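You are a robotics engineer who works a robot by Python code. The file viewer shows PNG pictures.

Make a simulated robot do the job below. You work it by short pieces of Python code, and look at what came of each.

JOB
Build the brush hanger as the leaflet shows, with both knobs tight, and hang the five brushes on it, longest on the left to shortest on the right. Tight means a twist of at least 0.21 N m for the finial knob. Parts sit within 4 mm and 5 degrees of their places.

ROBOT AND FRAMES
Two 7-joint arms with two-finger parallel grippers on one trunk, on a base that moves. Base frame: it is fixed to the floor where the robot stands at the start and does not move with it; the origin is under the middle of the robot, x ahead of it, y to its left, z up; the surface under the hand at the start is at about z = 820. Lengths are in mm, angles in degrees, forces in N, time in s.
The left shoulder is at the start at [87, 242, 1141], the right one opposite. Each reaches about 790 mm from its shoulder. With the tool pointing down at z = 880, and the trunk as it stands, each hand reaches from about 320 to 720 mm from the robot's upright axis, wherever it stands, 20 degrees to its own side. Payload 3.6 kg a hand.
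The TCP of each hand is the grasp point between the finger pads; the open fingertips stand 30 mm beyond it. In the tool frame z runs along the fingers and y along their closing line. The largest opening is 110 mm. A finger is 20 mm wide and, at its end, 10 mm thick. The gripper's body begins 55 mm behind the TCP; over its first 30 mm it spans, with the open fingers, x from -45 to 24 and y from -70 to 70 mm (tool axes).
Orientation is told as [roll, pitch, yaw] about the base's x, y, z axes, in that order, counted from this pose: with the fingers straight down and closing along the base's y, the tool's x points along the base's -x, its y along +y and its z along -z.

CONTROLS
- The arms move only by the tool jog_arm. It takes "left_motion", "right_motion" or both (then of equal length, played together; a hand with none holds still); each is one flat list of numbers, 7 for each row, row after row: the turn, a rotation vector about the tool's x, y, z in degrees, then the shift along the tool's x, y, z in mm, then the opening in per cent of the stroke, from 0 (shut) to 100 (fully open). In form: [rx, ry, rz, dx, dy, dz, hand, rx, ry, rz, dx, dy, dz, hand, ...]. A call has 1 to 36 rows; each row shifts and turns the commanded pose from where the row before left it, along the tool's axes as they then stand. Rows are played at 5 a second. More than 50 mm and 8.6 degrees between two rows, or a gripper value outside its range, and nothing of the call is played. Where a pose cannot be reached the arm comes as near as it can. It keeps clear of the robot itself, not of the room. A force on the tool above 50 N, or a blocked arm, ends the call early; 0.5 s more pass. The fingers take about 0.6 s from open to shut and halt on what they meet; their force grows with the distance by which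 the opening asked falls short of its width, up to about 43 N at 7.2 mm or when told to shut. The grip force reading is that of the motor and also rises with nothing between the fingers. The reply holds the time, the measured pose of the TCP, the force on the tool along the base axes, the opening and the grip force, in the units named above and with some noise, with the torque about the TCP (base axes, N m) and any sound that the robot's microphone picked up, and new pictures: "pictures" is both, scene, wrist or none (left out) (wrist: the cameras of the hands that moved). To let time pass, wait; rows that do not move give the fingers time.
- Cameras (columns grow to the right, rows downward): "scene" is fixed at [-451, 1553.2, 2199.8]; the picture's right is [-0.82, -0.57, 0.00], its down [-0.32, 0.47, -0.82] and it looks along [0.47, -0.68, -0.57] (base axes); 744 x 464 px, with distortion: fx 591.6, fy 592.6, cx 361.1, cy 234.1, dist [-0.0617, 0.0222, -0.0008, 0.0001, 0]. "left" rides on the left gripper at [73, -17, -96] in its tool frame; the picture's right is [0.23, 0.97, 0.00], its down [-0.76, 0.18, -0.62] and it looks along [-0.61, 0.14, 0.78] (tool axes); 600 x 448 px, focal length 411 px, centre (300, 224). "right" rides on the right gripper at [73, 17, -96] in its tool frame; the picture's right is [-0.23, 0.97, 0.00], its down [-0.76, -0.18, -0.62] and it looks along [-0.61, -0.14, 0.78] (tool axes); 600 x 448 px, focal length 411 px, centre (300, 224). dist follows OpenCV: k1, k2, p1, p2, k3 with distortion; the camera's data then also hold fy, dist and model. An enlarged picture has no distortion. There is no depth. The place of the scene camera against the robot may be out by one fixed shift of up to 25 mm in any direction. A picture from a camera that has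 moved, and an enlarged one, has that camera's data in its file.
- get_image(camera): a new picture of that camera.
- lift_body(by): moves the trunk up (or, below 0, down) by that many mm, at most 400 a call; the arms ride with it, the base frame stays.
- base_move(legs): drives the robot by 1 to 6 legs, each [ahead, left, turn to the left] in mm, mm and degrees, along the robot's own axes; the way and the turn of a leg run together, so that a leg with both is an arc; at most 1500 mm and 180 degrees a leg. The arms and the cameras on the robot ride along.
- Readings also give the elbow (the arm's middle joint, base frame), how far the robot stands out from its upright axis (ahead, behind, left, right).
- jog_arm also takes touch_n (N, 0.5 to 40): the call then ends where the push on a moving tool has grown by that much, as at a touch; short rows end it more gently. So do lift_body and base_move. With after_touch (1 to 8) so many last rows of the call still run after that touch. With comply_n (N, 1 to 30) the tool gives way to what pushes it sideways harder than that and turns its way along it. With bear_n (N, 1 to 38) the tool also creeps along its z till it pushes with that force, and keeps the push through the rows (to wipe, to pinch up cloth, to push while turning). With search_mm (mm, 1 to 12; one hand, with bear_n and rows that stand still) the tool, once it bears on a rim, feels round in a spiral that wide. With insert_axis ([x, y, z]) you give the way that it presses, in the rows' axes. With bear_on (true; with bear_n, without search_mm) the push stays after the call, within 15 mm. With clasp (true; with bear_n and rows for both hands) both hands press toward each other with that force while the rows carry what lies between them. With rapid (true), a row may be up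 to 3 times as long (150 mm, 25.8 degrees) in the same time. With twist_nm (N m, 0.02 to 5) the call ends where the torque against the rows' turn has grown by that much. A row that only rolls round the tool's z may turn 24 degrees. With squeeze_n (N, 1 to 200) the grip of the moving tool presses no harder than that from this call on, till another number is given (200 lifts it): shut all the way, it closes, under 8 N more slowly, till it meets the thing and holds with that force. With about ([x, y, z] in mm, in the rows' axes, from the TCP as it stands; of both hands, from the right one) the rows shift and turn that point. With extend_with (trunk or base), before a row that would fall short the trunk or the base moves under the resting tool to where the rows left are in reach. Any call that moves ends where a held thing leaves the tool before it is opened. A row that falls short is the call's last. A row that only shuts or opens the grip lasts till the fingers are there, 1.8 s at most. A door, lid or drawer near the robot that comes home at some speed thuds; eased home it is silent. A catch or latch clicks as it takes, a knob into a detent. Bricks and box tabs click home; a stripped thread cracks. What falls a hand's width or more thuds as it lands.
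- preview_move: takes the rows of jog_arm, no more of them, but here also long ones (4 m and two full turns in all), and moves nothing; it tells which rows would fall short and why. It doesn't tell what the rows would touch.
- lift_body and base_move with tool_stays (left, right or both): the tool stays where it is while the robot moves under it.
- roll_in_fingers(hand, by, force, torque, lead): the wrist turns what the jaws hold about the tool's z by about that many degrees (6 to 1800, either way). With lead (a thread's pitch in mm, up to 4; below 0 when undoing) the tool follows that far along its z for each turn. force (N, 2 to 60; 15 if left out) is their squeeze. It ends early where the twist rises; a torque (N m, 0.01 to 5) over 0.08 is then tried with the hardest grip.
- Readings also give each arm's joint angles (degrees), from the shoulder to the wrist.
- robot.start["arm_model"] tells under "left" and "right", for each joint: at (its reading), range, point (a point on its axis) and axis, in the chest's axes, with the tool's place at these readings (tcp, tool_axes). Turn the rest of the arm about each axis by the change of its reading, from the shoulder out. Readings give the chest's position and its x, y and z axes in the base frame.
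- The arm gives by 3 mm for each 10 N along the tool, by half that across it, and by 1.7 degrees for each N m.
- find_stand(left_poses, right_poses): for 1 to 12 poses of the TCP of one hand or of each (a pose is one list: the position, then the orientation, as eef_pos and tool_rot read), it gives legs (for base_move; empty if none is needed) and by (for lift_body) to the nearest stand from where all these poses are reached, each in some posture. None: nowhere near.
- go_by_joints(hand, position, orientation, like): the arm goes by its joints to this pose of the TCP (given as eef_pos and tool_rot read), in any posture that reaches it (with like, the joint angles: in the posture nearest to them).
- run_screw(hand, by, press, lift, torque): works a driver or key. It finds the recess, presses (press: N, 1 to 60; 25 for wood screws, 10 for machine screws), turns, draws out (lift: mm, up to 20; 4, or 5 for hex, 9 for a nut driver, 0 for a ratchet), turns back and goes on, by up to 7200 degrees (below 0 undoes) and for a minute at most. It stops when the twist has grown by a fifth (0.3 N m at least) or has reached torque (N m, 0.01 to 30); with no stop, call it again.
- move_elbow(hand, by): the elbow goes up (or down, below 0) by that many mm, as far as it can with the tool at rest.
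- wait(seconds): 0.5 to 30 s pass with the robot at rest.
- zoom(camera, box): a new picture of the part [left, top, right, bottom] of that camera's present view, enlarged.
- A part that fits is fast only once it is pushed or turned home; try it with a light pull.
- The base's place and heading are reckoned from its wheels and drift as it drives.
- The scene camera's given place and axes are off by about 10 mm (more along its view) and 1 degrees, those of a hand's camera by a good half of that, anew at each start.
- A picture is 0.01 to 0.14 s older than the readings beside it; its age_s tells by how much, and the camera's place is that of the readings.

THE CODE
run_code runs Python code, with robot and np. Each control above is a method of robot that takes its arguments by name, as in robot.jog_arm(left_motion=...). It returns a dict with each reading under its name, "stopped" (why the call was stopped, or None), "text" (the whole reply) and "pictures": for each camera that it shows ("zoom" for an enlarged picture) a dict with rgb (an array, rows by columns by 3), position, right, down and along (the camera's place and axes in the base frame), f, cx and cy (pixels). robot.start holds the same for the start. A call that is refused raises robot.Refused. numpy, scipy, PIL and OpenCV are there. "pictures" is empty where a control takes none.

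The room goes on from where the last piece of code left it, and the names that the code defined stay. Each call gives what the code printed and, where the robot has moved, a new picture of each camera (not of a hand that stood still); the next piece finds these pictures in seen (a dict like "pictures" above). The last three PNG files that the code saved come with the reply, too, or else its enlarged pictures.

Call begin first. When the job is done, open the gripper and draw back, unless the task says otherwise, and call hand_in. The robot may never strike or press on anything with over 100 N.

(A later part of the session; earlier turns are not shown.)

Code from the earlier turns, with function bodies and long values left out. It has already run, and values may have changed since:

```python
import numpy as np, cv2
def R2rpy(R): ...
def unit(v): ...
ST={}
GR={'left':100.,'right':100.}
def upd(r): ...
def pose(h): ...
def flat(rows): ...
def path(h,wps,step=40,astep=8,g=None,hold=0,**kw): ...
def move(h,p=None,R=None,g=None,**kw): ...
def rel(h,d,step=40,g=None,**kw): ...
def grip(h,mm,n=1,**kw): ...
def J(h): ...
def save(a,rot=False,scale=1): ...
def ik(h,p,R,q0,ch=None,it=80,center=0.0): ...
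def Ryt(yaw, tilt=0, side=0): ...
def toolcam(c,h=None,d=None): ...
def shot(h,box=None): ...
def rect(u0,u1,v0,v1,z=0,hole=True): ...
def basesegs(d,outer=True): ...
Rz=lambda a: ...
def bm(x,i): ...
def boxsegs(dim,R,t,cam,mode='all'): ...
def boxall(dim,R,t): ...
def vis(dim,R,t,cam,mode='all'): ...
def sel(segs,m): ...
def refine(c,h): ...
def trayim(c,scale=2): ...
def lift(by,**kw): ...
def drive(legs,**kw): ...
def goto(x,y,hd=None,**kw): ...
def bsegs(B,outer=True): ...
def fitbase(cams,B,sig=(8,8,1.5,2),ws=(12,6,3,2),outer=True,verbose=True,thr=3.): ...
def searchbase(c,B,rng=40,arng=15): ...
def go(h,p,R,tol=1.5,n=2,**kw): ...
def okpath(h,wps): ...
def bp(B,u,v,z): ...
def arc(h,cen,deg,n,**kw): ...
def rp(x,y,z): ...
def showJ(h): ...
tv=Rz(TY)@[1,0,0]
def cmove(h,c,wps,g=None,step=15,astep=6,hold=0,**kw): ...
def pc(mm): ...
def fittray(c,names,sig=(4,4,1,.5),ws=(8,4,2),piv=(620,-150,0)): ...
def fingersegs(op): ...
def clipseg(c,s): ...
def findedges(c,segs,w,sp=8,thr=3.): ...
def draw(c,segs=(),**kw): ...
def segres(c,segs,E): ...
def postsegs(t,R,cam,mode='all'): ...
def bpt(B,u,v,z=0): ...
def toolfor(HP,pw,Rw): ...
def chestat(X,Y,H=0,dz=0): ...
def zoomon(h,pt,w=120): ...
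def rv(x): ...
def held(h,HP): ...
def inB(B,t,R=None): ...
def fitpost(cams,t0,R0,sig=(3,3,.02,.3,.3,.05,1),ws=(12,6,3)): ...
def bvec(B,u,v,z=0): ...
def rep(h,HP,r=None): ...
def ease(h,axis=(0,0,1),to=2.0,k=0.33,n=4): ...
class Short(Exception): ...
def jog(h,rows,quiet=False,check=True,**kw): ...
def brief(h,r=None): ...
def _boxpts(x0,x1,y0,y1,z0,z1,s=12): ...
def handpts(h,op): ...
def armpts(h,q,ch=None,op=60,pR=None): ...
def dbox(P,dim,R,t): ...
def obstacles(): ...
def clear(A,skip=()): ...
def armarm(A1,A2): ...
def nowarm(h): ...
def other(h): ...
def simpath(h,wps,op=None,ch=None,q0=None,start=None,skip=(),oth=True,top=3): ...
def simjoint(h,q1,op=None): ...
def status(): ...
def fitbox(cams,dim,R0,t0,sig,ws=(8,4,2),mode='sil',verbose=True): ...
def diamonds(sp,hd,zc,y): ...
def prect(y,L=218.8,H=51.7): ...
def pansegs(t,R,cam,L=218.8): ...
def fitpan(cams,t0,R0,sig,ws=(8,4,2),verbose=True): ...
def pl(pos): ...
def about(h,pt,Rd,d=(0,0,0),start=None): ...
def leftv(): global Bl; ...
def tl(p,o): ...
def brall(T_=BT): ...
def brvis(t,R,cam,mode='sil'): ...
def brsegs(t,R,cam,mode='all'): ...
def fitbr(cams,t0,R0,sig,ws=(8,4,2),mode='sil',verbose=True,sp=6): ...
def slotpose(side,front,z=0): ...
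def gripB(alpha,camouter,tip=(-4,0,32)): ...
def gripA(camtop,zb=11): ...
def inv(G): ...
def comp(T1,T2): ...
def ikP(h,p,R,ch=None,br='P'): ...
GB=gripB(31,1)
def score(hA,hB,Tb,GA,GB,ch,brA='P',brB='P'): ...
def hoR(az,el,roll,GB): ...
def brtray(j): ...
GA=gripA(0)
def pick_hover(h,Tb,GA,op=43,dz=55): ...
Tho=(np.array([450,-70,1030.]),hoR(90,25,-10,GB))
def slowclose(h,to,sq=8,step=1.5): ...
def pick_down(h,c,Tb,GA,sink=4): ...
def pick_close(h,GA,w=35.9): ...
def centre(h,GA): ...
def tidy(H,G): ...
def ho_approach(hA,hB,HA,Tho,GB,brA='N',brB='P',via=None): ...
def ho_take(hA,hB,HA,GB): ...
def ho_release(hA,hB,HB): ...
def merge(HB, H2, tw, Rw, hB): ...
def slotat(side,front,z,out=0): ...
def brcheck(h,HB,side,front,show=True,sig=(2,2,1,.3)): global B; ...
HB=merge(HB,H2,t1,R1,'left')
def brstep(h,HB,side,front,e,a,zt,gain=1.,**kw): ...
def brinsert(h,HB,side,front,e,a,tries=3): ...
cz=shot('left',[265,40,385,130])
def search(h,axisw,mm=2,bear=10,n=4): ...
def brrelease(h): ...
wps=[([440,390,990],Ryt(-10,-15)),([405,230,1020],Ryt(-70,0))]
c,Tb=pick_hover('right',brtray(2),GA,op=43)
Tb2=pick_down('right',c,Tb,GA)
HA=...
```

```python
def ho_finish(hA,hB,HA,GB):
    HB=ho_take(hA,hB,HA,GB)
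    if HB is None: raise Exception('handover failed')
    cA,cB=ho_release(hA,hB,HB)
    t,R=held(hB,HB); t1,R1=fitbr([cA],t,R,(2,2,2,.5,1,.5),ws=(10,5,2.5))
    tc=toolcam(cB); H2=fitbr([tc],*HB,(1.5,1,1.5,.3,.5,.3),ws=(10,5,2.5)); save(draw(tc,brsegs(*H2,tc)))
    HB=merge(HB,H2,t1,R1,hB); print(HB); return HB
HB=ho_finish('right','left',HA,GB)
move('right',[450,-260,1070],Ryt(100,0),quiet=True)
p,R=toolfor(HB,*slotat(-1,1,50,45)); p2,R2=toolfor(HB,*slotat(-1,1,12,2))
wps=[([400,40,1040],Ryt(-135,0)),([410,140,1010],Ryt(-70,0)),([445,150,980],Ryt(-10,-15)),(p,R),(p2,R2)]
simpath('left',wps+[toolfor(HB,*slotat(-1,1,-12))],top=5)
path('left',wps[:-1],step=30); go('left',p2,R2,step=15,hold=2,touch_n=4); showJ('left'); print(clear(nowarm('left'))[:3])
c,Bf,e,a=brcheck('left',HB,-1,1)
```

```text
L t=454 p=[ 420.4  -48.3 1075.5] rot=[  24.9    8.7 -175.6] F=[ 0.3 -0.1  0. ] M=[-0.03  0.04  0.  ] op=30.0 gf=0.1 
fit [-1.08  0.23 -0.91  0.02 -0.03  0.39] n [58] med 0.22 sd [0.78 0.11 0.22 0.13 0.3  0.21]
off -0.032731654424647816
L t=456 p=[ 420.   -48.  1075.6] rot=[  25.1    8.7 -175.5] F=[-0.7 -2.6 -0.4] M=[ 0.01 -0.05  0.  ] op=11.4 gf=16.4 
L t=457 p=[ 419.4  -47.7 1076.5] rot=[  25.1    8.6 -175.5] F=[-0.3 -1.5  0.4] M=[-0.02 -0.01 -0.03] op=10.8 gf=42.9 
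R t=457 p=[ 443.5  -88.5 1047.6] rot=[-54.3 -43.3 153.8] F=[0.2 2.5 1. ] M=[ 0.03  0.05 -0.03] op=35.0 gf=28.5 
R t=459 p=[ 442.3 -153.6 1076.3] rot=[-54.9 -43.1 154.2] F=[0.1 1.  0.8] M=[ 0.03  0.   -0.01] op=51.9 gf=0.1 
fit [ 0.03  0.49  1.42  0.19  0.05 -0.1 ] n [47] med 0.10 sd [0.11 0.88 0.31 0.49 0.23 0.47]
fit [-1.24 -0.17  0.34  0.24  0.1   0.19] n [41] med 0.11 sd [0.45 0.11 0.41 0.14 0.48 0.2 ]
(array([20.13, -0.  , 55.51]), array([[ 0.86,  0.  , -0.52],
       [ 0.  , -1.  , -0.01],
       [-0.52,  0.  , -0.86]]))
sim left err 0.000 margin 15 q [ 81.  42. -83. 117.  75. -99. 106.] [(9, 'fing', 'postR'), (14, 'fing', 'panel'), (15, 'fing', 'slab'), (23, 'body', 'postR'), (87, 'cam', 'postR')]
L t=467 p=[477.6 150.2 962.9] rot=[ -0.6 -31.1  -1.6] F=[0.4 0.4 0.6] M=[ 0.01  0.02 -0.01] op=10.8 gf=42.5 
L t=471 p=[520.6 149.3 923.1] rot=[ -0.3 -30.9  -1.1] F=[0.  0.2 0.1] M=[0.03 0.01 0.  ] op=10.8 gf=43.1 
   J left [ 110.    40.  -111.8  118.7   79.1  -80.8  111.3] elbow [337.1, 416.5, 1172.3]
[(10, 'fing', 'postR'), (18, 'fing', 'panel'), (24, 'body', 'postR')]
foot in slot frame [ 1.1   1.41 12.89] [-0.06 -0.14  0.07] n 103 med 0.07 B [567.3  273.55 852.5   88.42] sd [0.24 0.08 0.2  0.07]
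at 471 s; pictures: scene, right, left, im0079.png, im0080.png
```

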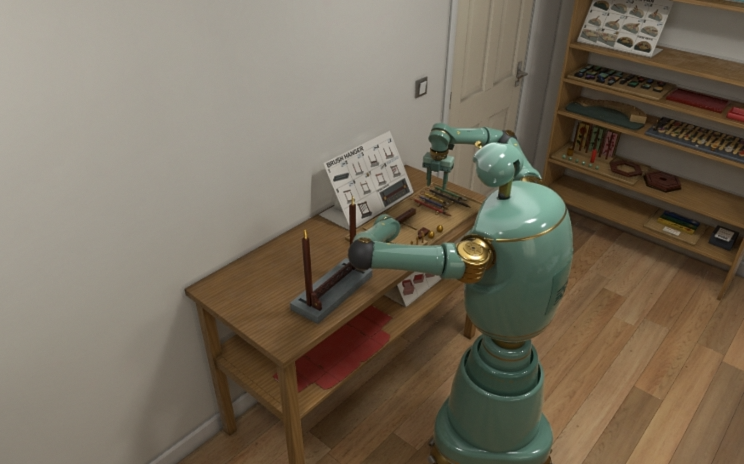

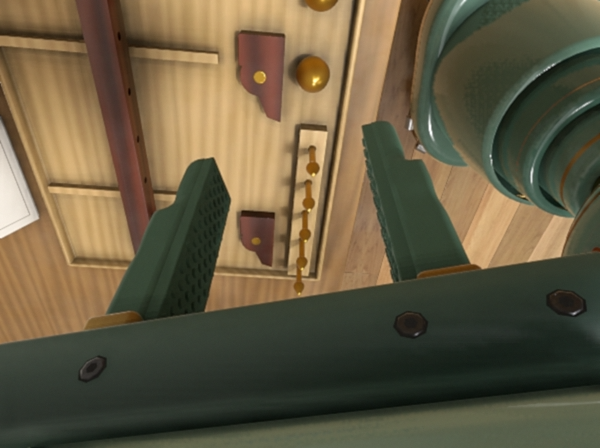

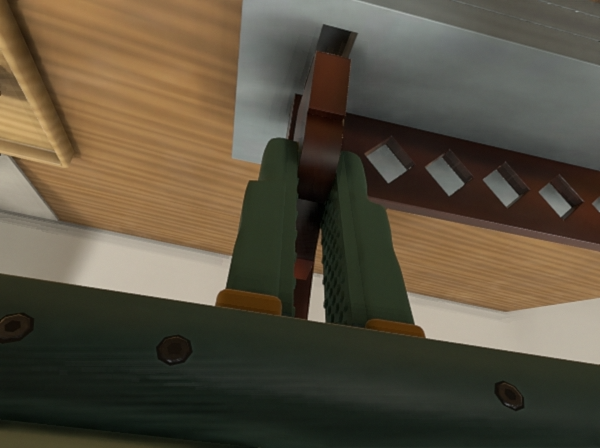

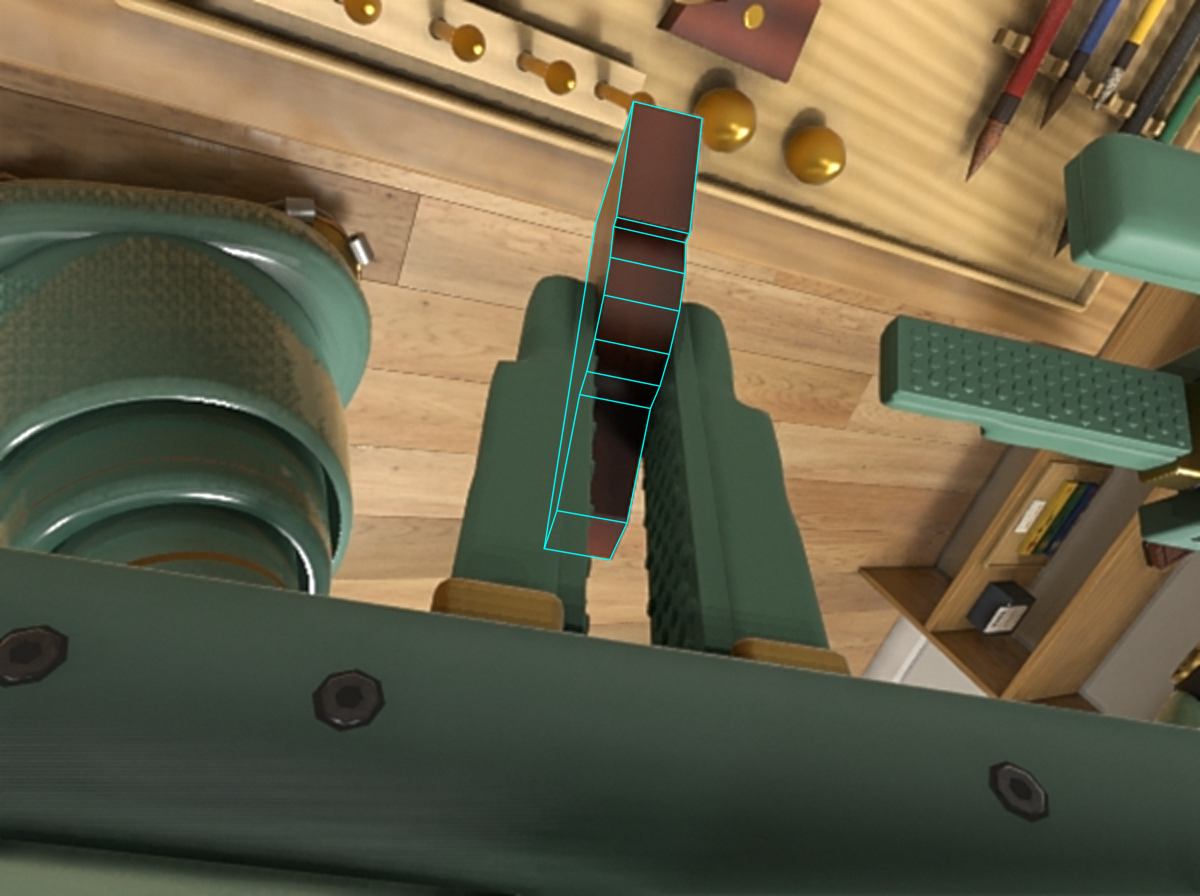

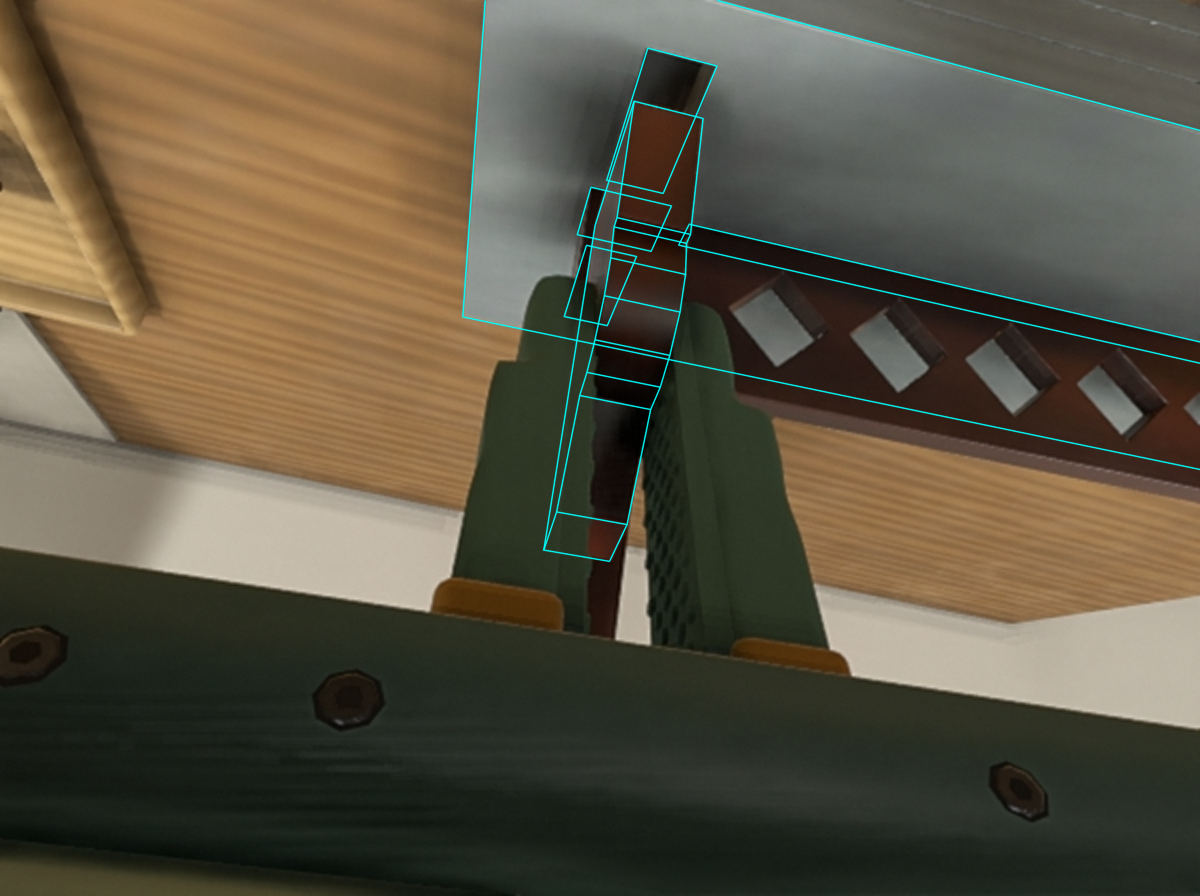

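```python
src=r'''
def brinsert(h,HB,side,front,e,a,bias=-1.1):
    bb=np.array([bias,0,0])
    brstep(h,HB,side,front,e-bb,a,4)
    for i in range(3):
        c,Bf,e,a=brcheck(h,HB,side,front,show=False)
        if np.abs((e-bb)[:2]).max()<.55: break
        brstep(h,HB,side,front,e-bb,a,3.,gain=.8)
    r=rel(h,[0,0,-e[2]-4.5],step=1.2,touch_n=3.5)
    c,Bf,e,a=brcheck(h,HB,side,front,show=False)
    if e[2]>-2.2: search(h,[0,0,-1],2,10)
    for i in range(5):
        c,Bf,e,a=brcheck(h,HB,side,front,show=False); print('    F',ST[h+'_contact_force'],ST[h+'_moment'])
        if e[2]>-2.2: break
        r=rel(h,[0,0,-4],step=1.3,touch_n=7,quiet=True)
        if r['stopped'] or ST[h+'_contact_force'][2]>8: break
    c,Bf,e,a=brcheck(h,HB,side,front,show=False); return e
'''
exec(src); open('/workdir/h21.py','w').write(src)
e=brinsert('left',HB,-1,1,e,a); print(e)
if e[2]<-10.5: ease('left'); c=brrelease('left')
```

```text
foot in slot frame [-0.67  0.71  2.6 ] [-0.02 -0.2   0.05] n 109 med 0.06 B [567.2  274.07 852.11  88.45] sd [0.25 0.08 0.2  0.06]
foot in slot frame [-0.62  0.67  2.66] [-0.01 -0.2   0.05] n 108 med 0.07 B [567.2  274.02 852.1   88.45] sd [0.25 0.08 0.2  0.06]
foot in slot frame [-1.31 -0.76  3.25] [ 0.06 -0.2   0.01] n 107 med 0.07 B [566.64 273.1  852.7   88.47] sd [0.24 0.08 0.19 0.07]
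L t=476 p=[521.1 151.9 909.2] rot=[ -0.4 -31.   -1.1] F=[-0.9 -0.1  1.9] M=[0.01 0.   0.01] op=10.8 gf=43.0 STOP: stopped in row 5 (left hand): the force on the tool changed by as much as was asked; the commanded pose now lies on the row's line, as far along as th
foot in slot frame [-0.38 -0.55 -0.06] [-0.12 -0.18  0.13] n 119 med 0.09 B [566.96 273.52 852.06  88.33] sd [0.25 0.08 0.19 0.06]
L t=480 p=[522.9 151.2 898.9] rot=[  0.  -31.2  -1.6] F=[0.9 0.2 1.4] M=[-0.01  0.03 -0.01] op=10.8 gf=43.0 STOP: stopped in row 4 (left hand): it sank and bears again, or is held from two sides; the commanded pose is now the measured one
   > the left tool went since the first touch: [1.4, -1.0, -12.0]
   stopped: stopped in row 4 (left hand): it sank and bears again, or is held from two sides; the commanded pose is now the measured one
foot in slot frame [ -2.46   0.32 -12.36] [-0.4   0.19 -0.15] n 116 med 0.06 B [565.98 274.04 853.58  88.43] sd [0.27 0.08 0.19 0.06]
    F [0.9, 0.2, 1.4] [-0.01, 0.03, -0.01]
L t=482 p=[522.9 151.2 898.9] rot=[  0.1 -31.2  -1.6] F=[-0.5  0.3  1. ] M=[0.04 0.01 0.  ] op=10.8 gf=42.9 STOP: stopped in row 4 (left hand): the force on the tool changed by as much as was asked; the commanded pose now lies on the row's line, as far along as th
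foot in slot frame [ -2.44   0.3  -12.3 ] [-0.43  0.21 -0.14] n 117 med 0.06 B [566.09 274.02 853.5   88.43] sd [0.27 0.08 0.19 0.06]
[ -2.44   0.3  -12.3 ]
eased [-0.5, 0.3, 1.0]
L t=485 p=[500.9 148.9 936.7] rot=[  0.1 -31.2  -1.7] F=[-0.4  0.5 -0.3] M=[-0.01  0.   -0.04] op=23.9 gf=0.1
at 485 s; pictures: scene, left, im0081.png
```

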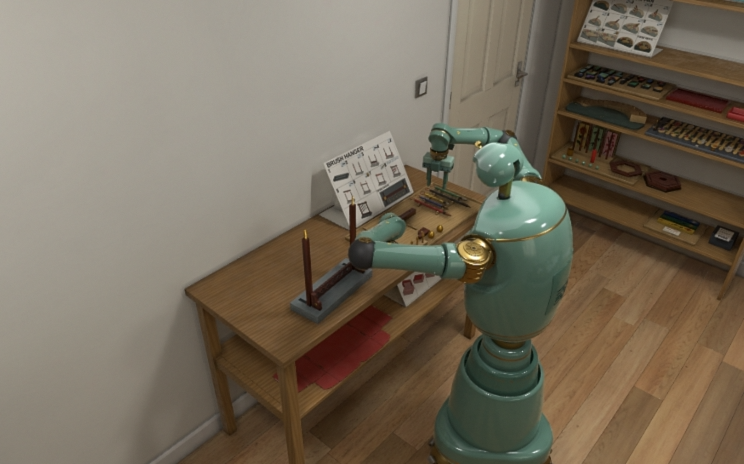

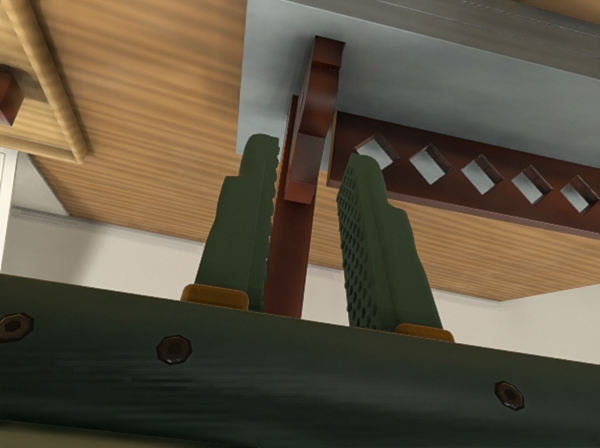

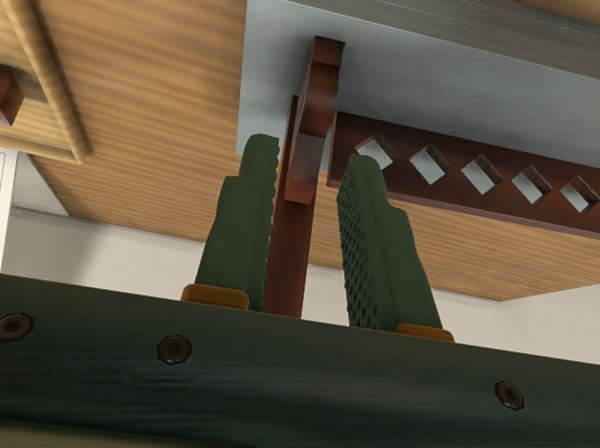

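```python
wps=[([445,170,1000],Ryt(-10,-15)),([405,230,1020],Ryt(-70,0))]; simpath('left',wps); path('left',wps,step=35,g=pc(30),quiet=True)
c,Tb=pick_hover('right',brtray(1),GA,op=43)
pt=Tb[0]+Tb[1]@[-2,-6,24]+[0,0,30]; RA=comp(Tb,GA)[1]
cmove('right',c,[(pt+[0,0,35],RA)],hold=1,quiet=True); jog('right',[[0]*6+[0]]*2,squeeze_n=20,quiet=True)
r=rel('right',[0,0,-25],step=8,touch_n=3,quiet=True)
r=rel('right',[0,0,-16],step=1.5,touch_n=2.5)
rel('right',[0,0,-.8],quiet=True)
rel('right',-tv*16,step=2,hold=1)
rel('right',[0,0,50],step=15,quiet=True)
c,Tb=pick_hover('right',(Tb[0]-tv*15,Tb[1]),GA,op=43)
```

```text
sim left err 0.000 margin 18 q [ 117.   58.  -95.  124.  139. -113.   34.] [(51, 'fing', 'postR'), (56, 'body', 'postR'), (69, 'fing', 'panel')]
sim right err 0.000 margin 34 q [  94.   48.  -99.  104. -125.   93.  126.] [(32, 'body', 'pegs'), (74, 'wrist', 'pegs'), (82, 'body', 'table')]
R t=490 p=[ 479.7 -246.2  911.5] rot=[ 0.  -0.1 82.3] F=[-0.1 -0.4 -0.4] M=[ 0.    0.03 -0.02] op=42.9 gf=0.1 
fit [-0.2  -0.24  0.12  0.    0.26  0.  ] n [61] med 0.13 sd [0.08 0.41 0.2  0.2 ]
R t=497 p=[ 481.  -228.8  866. ] rot=[ 0.1  0.1 82.5] F=[0.8 0.4 2. ] M=[ 0.   -0.04  0.  ] op=0.0 gf=10.0 STOP: stopped in row 10 (right hand): the force on the tool changed by as much as was asked; the commanded pose now lies on the row's line, as far along as 
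R t=499 p=[ 478.4 -246.   867. ] rot=[ 0.1  0.  82.6] F=[1.2 1.3 4. ] M=[-0.03 -0.09  0.  ] op=0.0 gf=9.6 
sim right err 0.000 margin 37 q [  94.   51.  -99.  104. -125.   93.  124.] [(41, 'body', 'pegs'), (82, 'body', 'table'), (82, 'wrist', 'pegs')]
R t=502 p=[ 478.5 -257.3  911.2] rot=[ 0.2  0.1 82.5] F=[ 0.1 -0.1  0. ] M=[ 0.   -0.01 -0.01] op=43.5 gf=0.1 
fit [ 0.13  0.02  0.05  0.   -0.2   0.  ] n [64] med 0.13 sd [0.08 0.4  0.18 0.19]
at 502 s; pictures: scene, right, left, im0082.png, im0083.png
```

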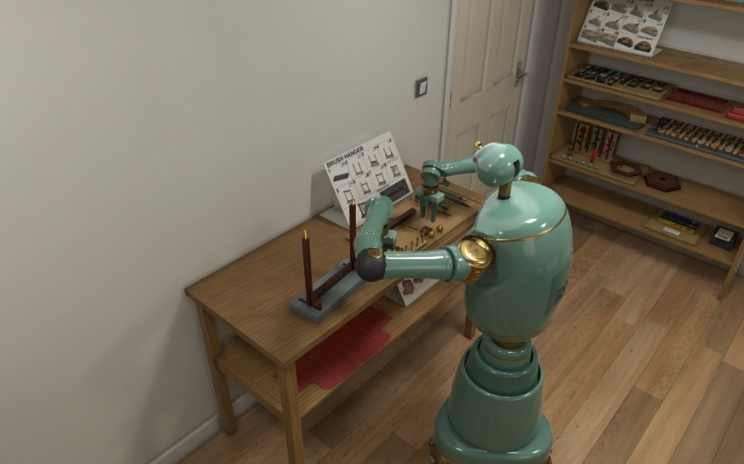

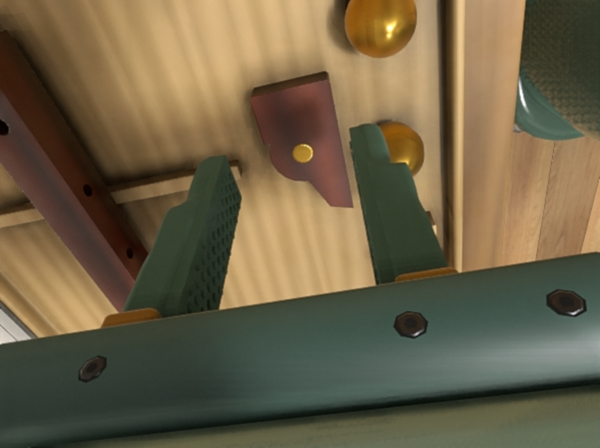

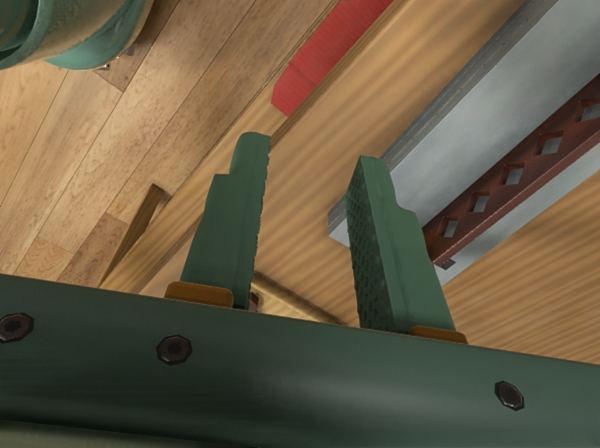

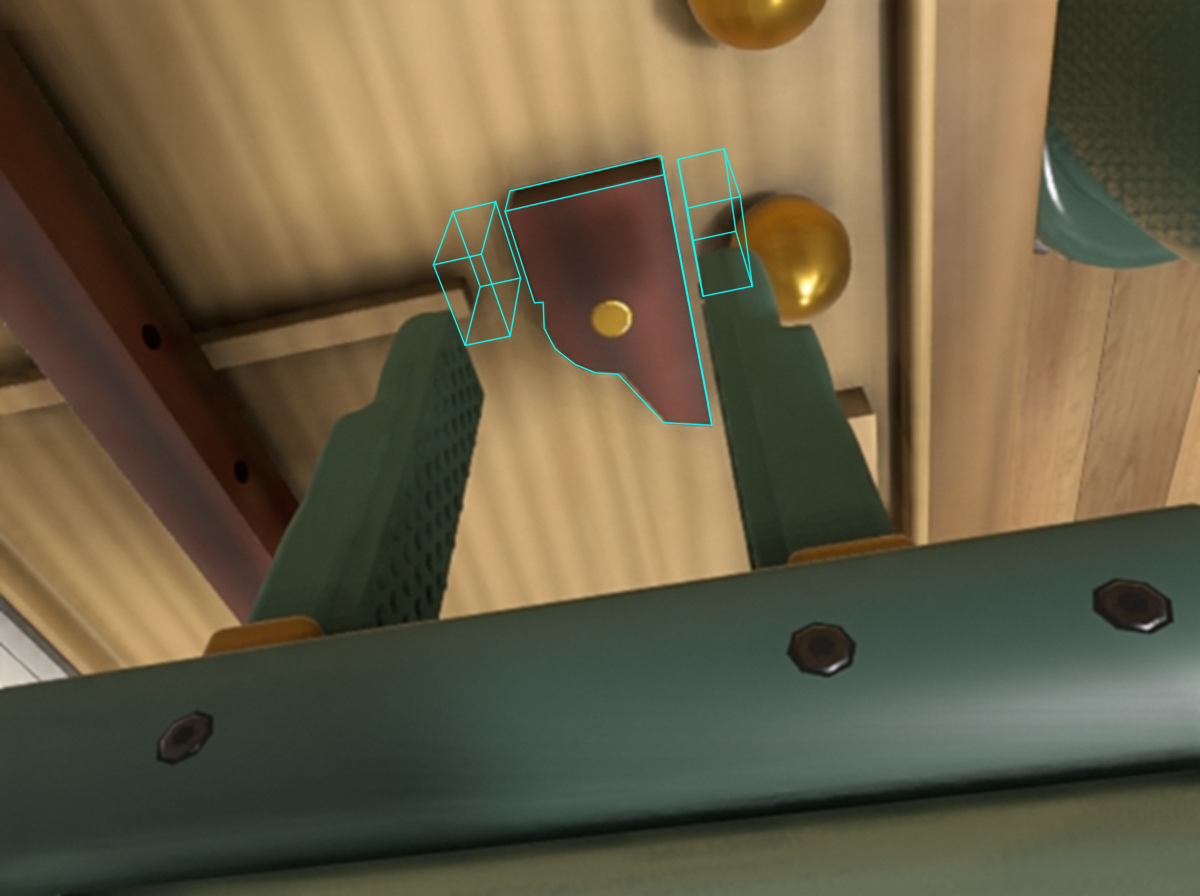

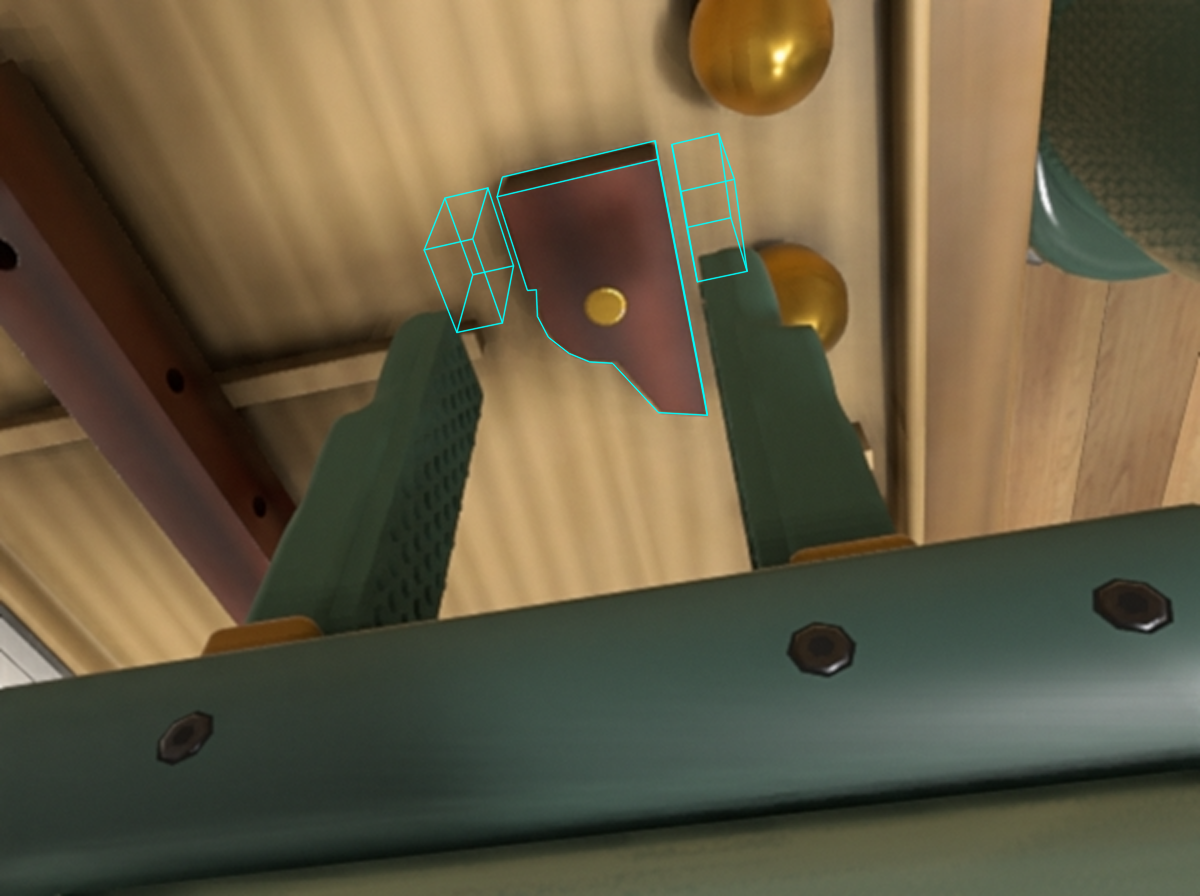

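```python
Tb2=pick_down('right',c,Tb,GA)
if Tb2 is not None:
    centre('right',GA); HA=pick_close('right',GA); print(HA)
    if HA is not None:
        rel('right',[0,0,50],quiet=True)
        ho_approach('right','left',HA,Tho,GB,via=[([420,120,1090],Ryt(-135,0))])
        HB=ho_finish('right','left',HA,GB)
```

```text
R t=504 p=[ 477.7 -258.6  875.8] rot=[-0.4  0.2 82.4] F=[ 0.5 -0.3 -0.6] M=[ 0.    0.02 -0.02] op=43.5 gf=0.1 
dot shift [-1.61 -0.7   0.  ]
to go [ -1.28  -0.48 -18.79]
R t=507 p=[ 476.7 -260.8  855.3] rot=[ 0.2  0.1 82.4] F=[ 0.2 -0.1 -0.1] M=[-0.02  0.02 -0.04] op=43.5 gf=0.1 STOP: stopped in row 14 (right hand): the force on the tool changed by as much as was asked; the commanded pose now lies on the row's line, as far along as 
floor at TCP z 855.3 planned grip z 856.9291096018443
off in tool [ 0.21 -0.28  0.  ]
R t=509 p=[ 476.1 -259.4  856.1] rot=[ 0.4  0.  82.4] F=[ 0.2 -1.   0.3] M=[ 0.   -0.01  0.  ] op=35.9 gf=5.5 
R t=510 p=[ 476.  -258.6  856.5] rot=[ 0.5  0.1 82.4] F=[ 0.2  0.5 -0.4] M=[-0.01  0.01  0.  ] op=34.9 gf=23.1 
R t=512 p=[ 473.7 -258.7  957.4] rot=[ 0.5  0.  82.4] F=[1.  0.7 0. ] M=[0.   0.   0.01] op=34.9 gf=22.9 
fit [-0.07 -0.47  0.51  0.03 -0.09 -0.12] n [38] med 0.34 sd [0.23 0.66 0.4  0.68 0.26 0.74]
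(array([10.49,  0.02, 25.55]), array([[-0., -0., -1.],
       [-1., -0.,  0.],
       [-0.,  1., -0.]]))
simjoint [(78, 'fing', 'pegs'), (123, 'cam', 'pegs'), (137, 'body', 'pegs'), (140, 'fing', 'table')] [ 443.15 -261.16  993.58] [ 472.25  -89.77 1048.04]
R t=515 p=[ 443.   -90.1 1047.9] rot=[-54.3 -43.1 154.1] F=[-0.4 -0.1  0.5] M=[0.   0.   0.02] op=34.9 gf=23.3 
   J [ 71.4  51.9 -56.  115.7 -79.6  62.3  80. ]
sim left err 0.000 margin 14 q [107.  20. -78. 112. 116. -92. -55.] [(14, 'fing', 'other fing'), (65, 'fing', 'other body'), (72, 'cam', 'postR'), (79, 'body', 'postR')]
L t=519 p=[ 415.4  -30.3 1117.7] rot=[  25.6    9.2 -175.7] F=[0.1 0.3 0.4] M=[-0.01  0.02  0.03] op=30.0 gf=0.0 
L t=523 p=[ 421.5  -49.  1074.9] rot=[  25.6    9.1 -175.7] F=[ 0.8 -0.3 -0.8] M=[ 0.03  0.   -0.01] op=30.0 gf=0.1 
fit [-0.84 -0.51 -0.47 -0.09 -0.04  0.29] n [57] med 0.13 sd [0.77 0.11 0.21 0.13 0.29 0.21]
off 0.6668635529294358
L t=524 p=[ 421.4  -49.3 1075.4] rot=[  25.7    9.  -175.8] F=[-0.9 -0.1  1.2] M=[-0.02 -0.01 -0.02] op=11.6 gf=14.7 
L t=525 p=[ 420.6  -49.8 1074.1] rot=[  25.6    9.2 -175.7] F=[ 0.1 -0.9  0.9] M=[-0.05  0.01  0.01] op=11.1 gf=42.7 
R t=525 p=[ 443.4  -90.5 1047.4] rot=[-54.3 -43.  154.1] F=[-0.4  0.8 -2.5] M=[-0.06 -0.06  0.01] op=34.9 gf=23.4 
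R t=527 p=[ 444.2 -151.5 1077.6] rot=[-54.2 -43.1 154. ] F=[ 0.1  0.4 -0.6] M=[0.03 0.01 0.02] op=52.0 gf=0.2 
fit [-1.18 -0.02  0.75  0.12  0.34 -0.07] n [49] med 0.09 sd [0.1  0.83 0.3  0.47 0.21 0.48]
fit [-1.99  0.   -0.57 -0.4  -0.15  0.06] n [40] med 0.17 sd [0.42 0.11 0.36 0.14 0.48 0.2 ]
(array([19.02,  0.02, 54.87]), array([[ 0.86, -0.  , -0.51],
       [-0.  , -1.  ,  0.  ],
       [-0.51, -0.  , -0.86]]))
at 527 s; pictures: scene, right, left, im0084.png, im0085.png, im0086.png
```

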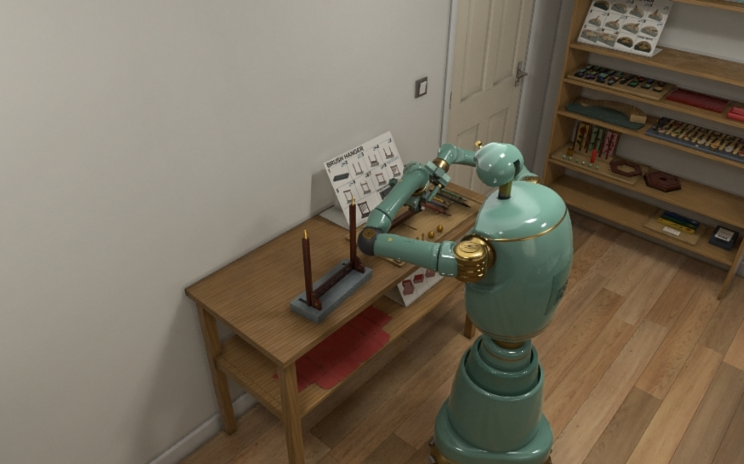

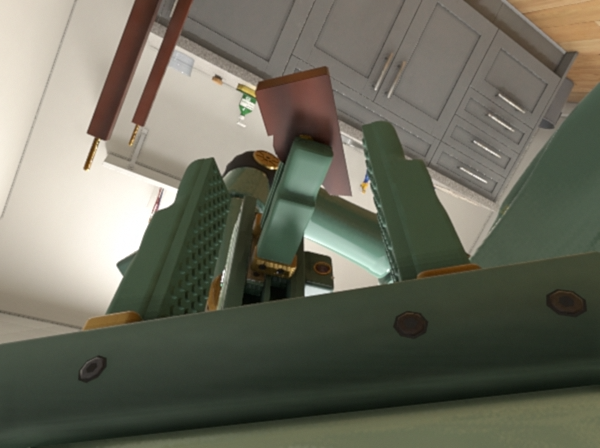

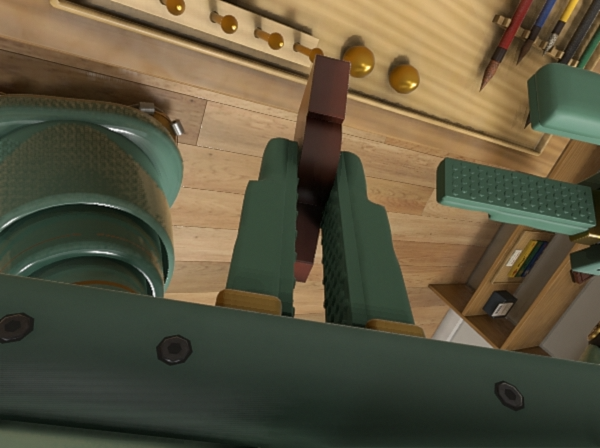

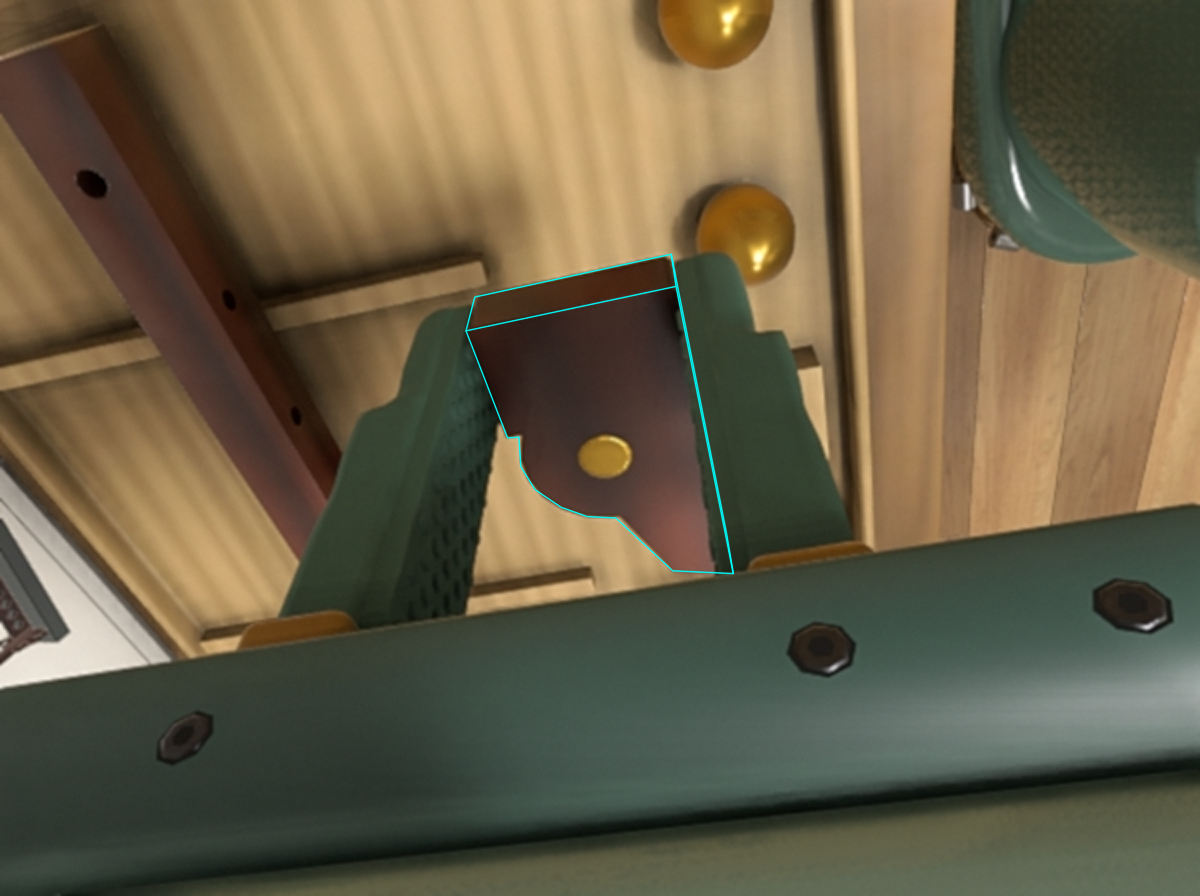

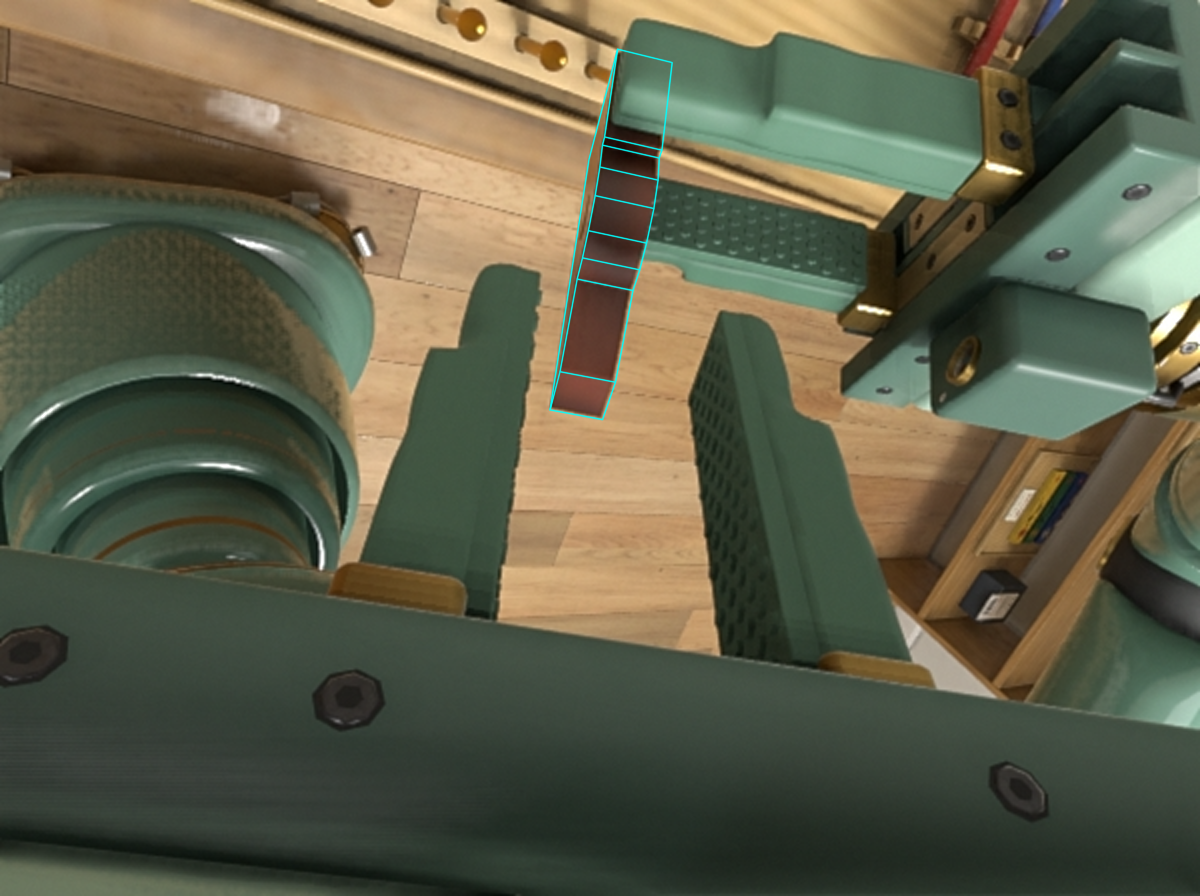

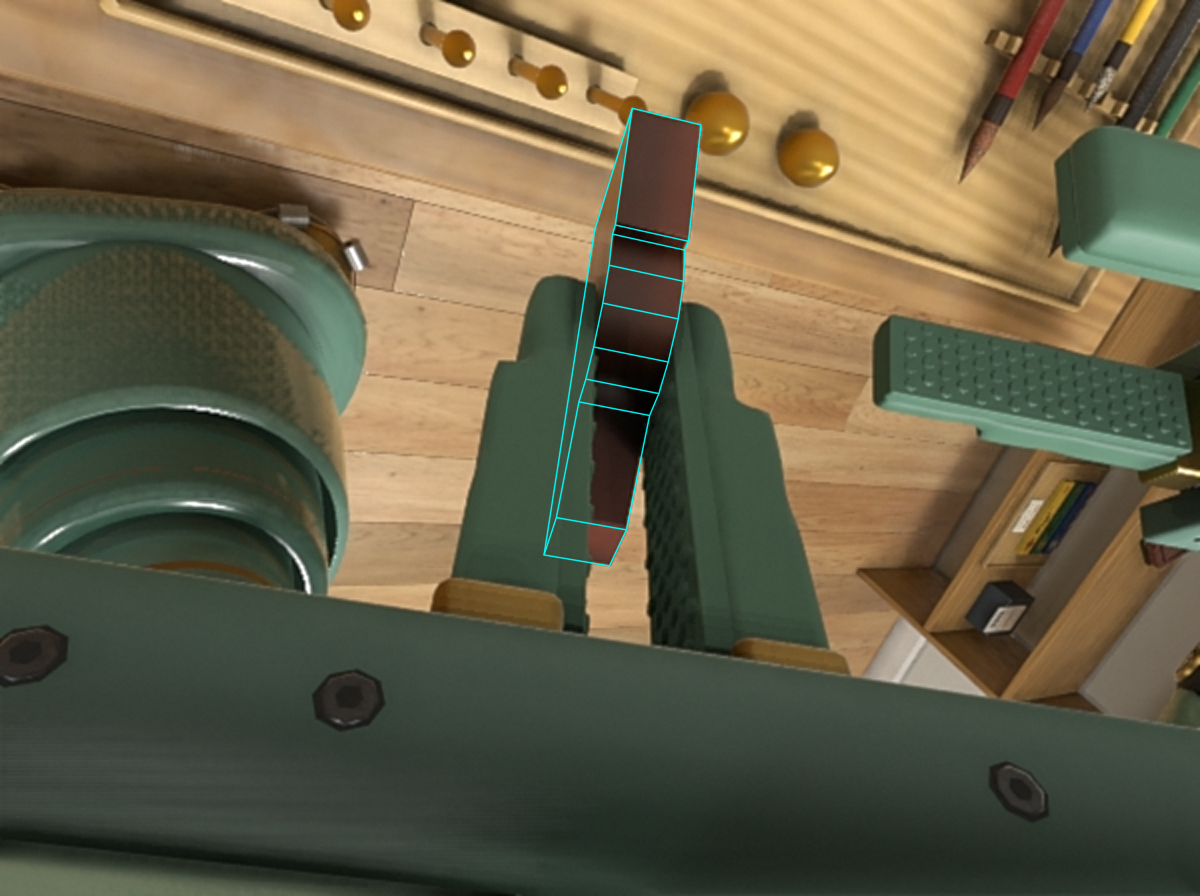

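```python
move('right',rp(400,-330,1060),Ryt(100,0),quiet=True)
wps=[([400,60,1050],Ryt(-170,0)),(rp(380,330,1030),Ryt(-170,0))]; simpath('left',wps); path('left',wps); status()
p,R=toolfor(HB,*slotat(1,0,40,35)); p2,R2=toolfor(HB,*slotat(1,0,12,2)); print(p,R2rpy(R))
for st,dz in[((130,330),0),((130,330),60),((140,380),60),((150,360),100)]:
    ch=chestat(*st,0,dz); p0=np.array([st[0]+380,st[1]+330,1030+dz]); R0_=Ryt(-170,0)
    q0=ik('left',p0,R0_,J('left'),ch)[0]
    wps=[([630,560,990],Ryt(-175,-10)),([655,480,960],R),(p,R),(p2,R2),toolfor(HB,*slotat(1,0,-12))]
    simpath('left',wps,ch=ch,q0=q0,start=(p0,R0_),oth=False,skip=('fing',),top=4)
```

```text
sim left err 0.000 margin 15 q [ 118.   76.  -93.  128.  144. -122.  -74.] [(58, 'cam', 'postR'), (89, 'cam', 'postL'), (114, 'wrist', 'postR')]
L t=532 p=[ 376.2  320.8 1031. ] rot=[   0.     0.2 -169.8] F=[0.7 0.2 0.4] M=[0.04 0.   0.01] op=11.1 gf=42.7 
L t=532 p=[ 376.2  320.8 1031. ] rot=[   0.     0.2 -169.8] F=[0.7 0.2 0.4] M=[0.04 0.   0.01] op=11.1 gf=42.7 
   J left [ 100.6   75.1  -72.6  128.2  147.5 -129.9  -67.9] elbow [191.7, 534.4, 1149.5]
   clear [(90, 'cam', 'postL'), (149, 'wrist', 'postL'), (154, 'fore', 'postL')]
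R t=532 p=[ 383.8 -341.1 1059.1] rot=[-0.1 -0.4 99.9] F=[1.1 0.2 0.1] M=[ 0.02 -0.01  0.  ] op=52.0 gf=0.0 
   J right [ 105.5   73.2  -73.2  122.5 -127.7  135.7   80.1] elbow [187.6, -537.3, 1160.9]
   clear [(207, 'fing', 'pegs'), (209, 'fing', 'table'), (256, 'body', 'pegs')]
   arms [(363, 'upper', 'upper'), (509, 'body', 'upper')] robot [-9.4, -3.1, -1.0] [59.3, -2.3, 1144.5]
[648.21 394.84 949.62] [  0.07 -30.98 178.31]
sim left err 0.085 margin 0 q [  92.   13.  -92.   68.  155. -128.  -79.] [(23, 'body', 'postL'), (40, 'fore', 'postL'), (53, 'wrist', 'postL'), (72, 'body', 'panel')]
sim left err 0.000 margin 6 q [  80.    7.  -85.   53.  144. -131.  -86.] [(23, 'body', 'postL'), (25, 'fore', 'postL'), (53, 'wrist', 'postL'), (72, 'body', 'panel')]
sim left err 0.000 margin 7 q [  78.   -1.  -82.   48.  141. -132.  -83.] [(23, 'body', 'postL'), (29, 'fore', 'postL'), (53, 'wrist', 'postL'), (72, 'body', 'panel')]
sim left err 0.000 margin 15 q [  71.   -1.  -78.   43.  133. -130.  -90.] [(16, 'fore', 'postL'), (23, 'body', 'postL'), (53, 'wrist', 'postL'), (72, 'body', 'panel')]
at 532 s; pictures: scene, right, left
```

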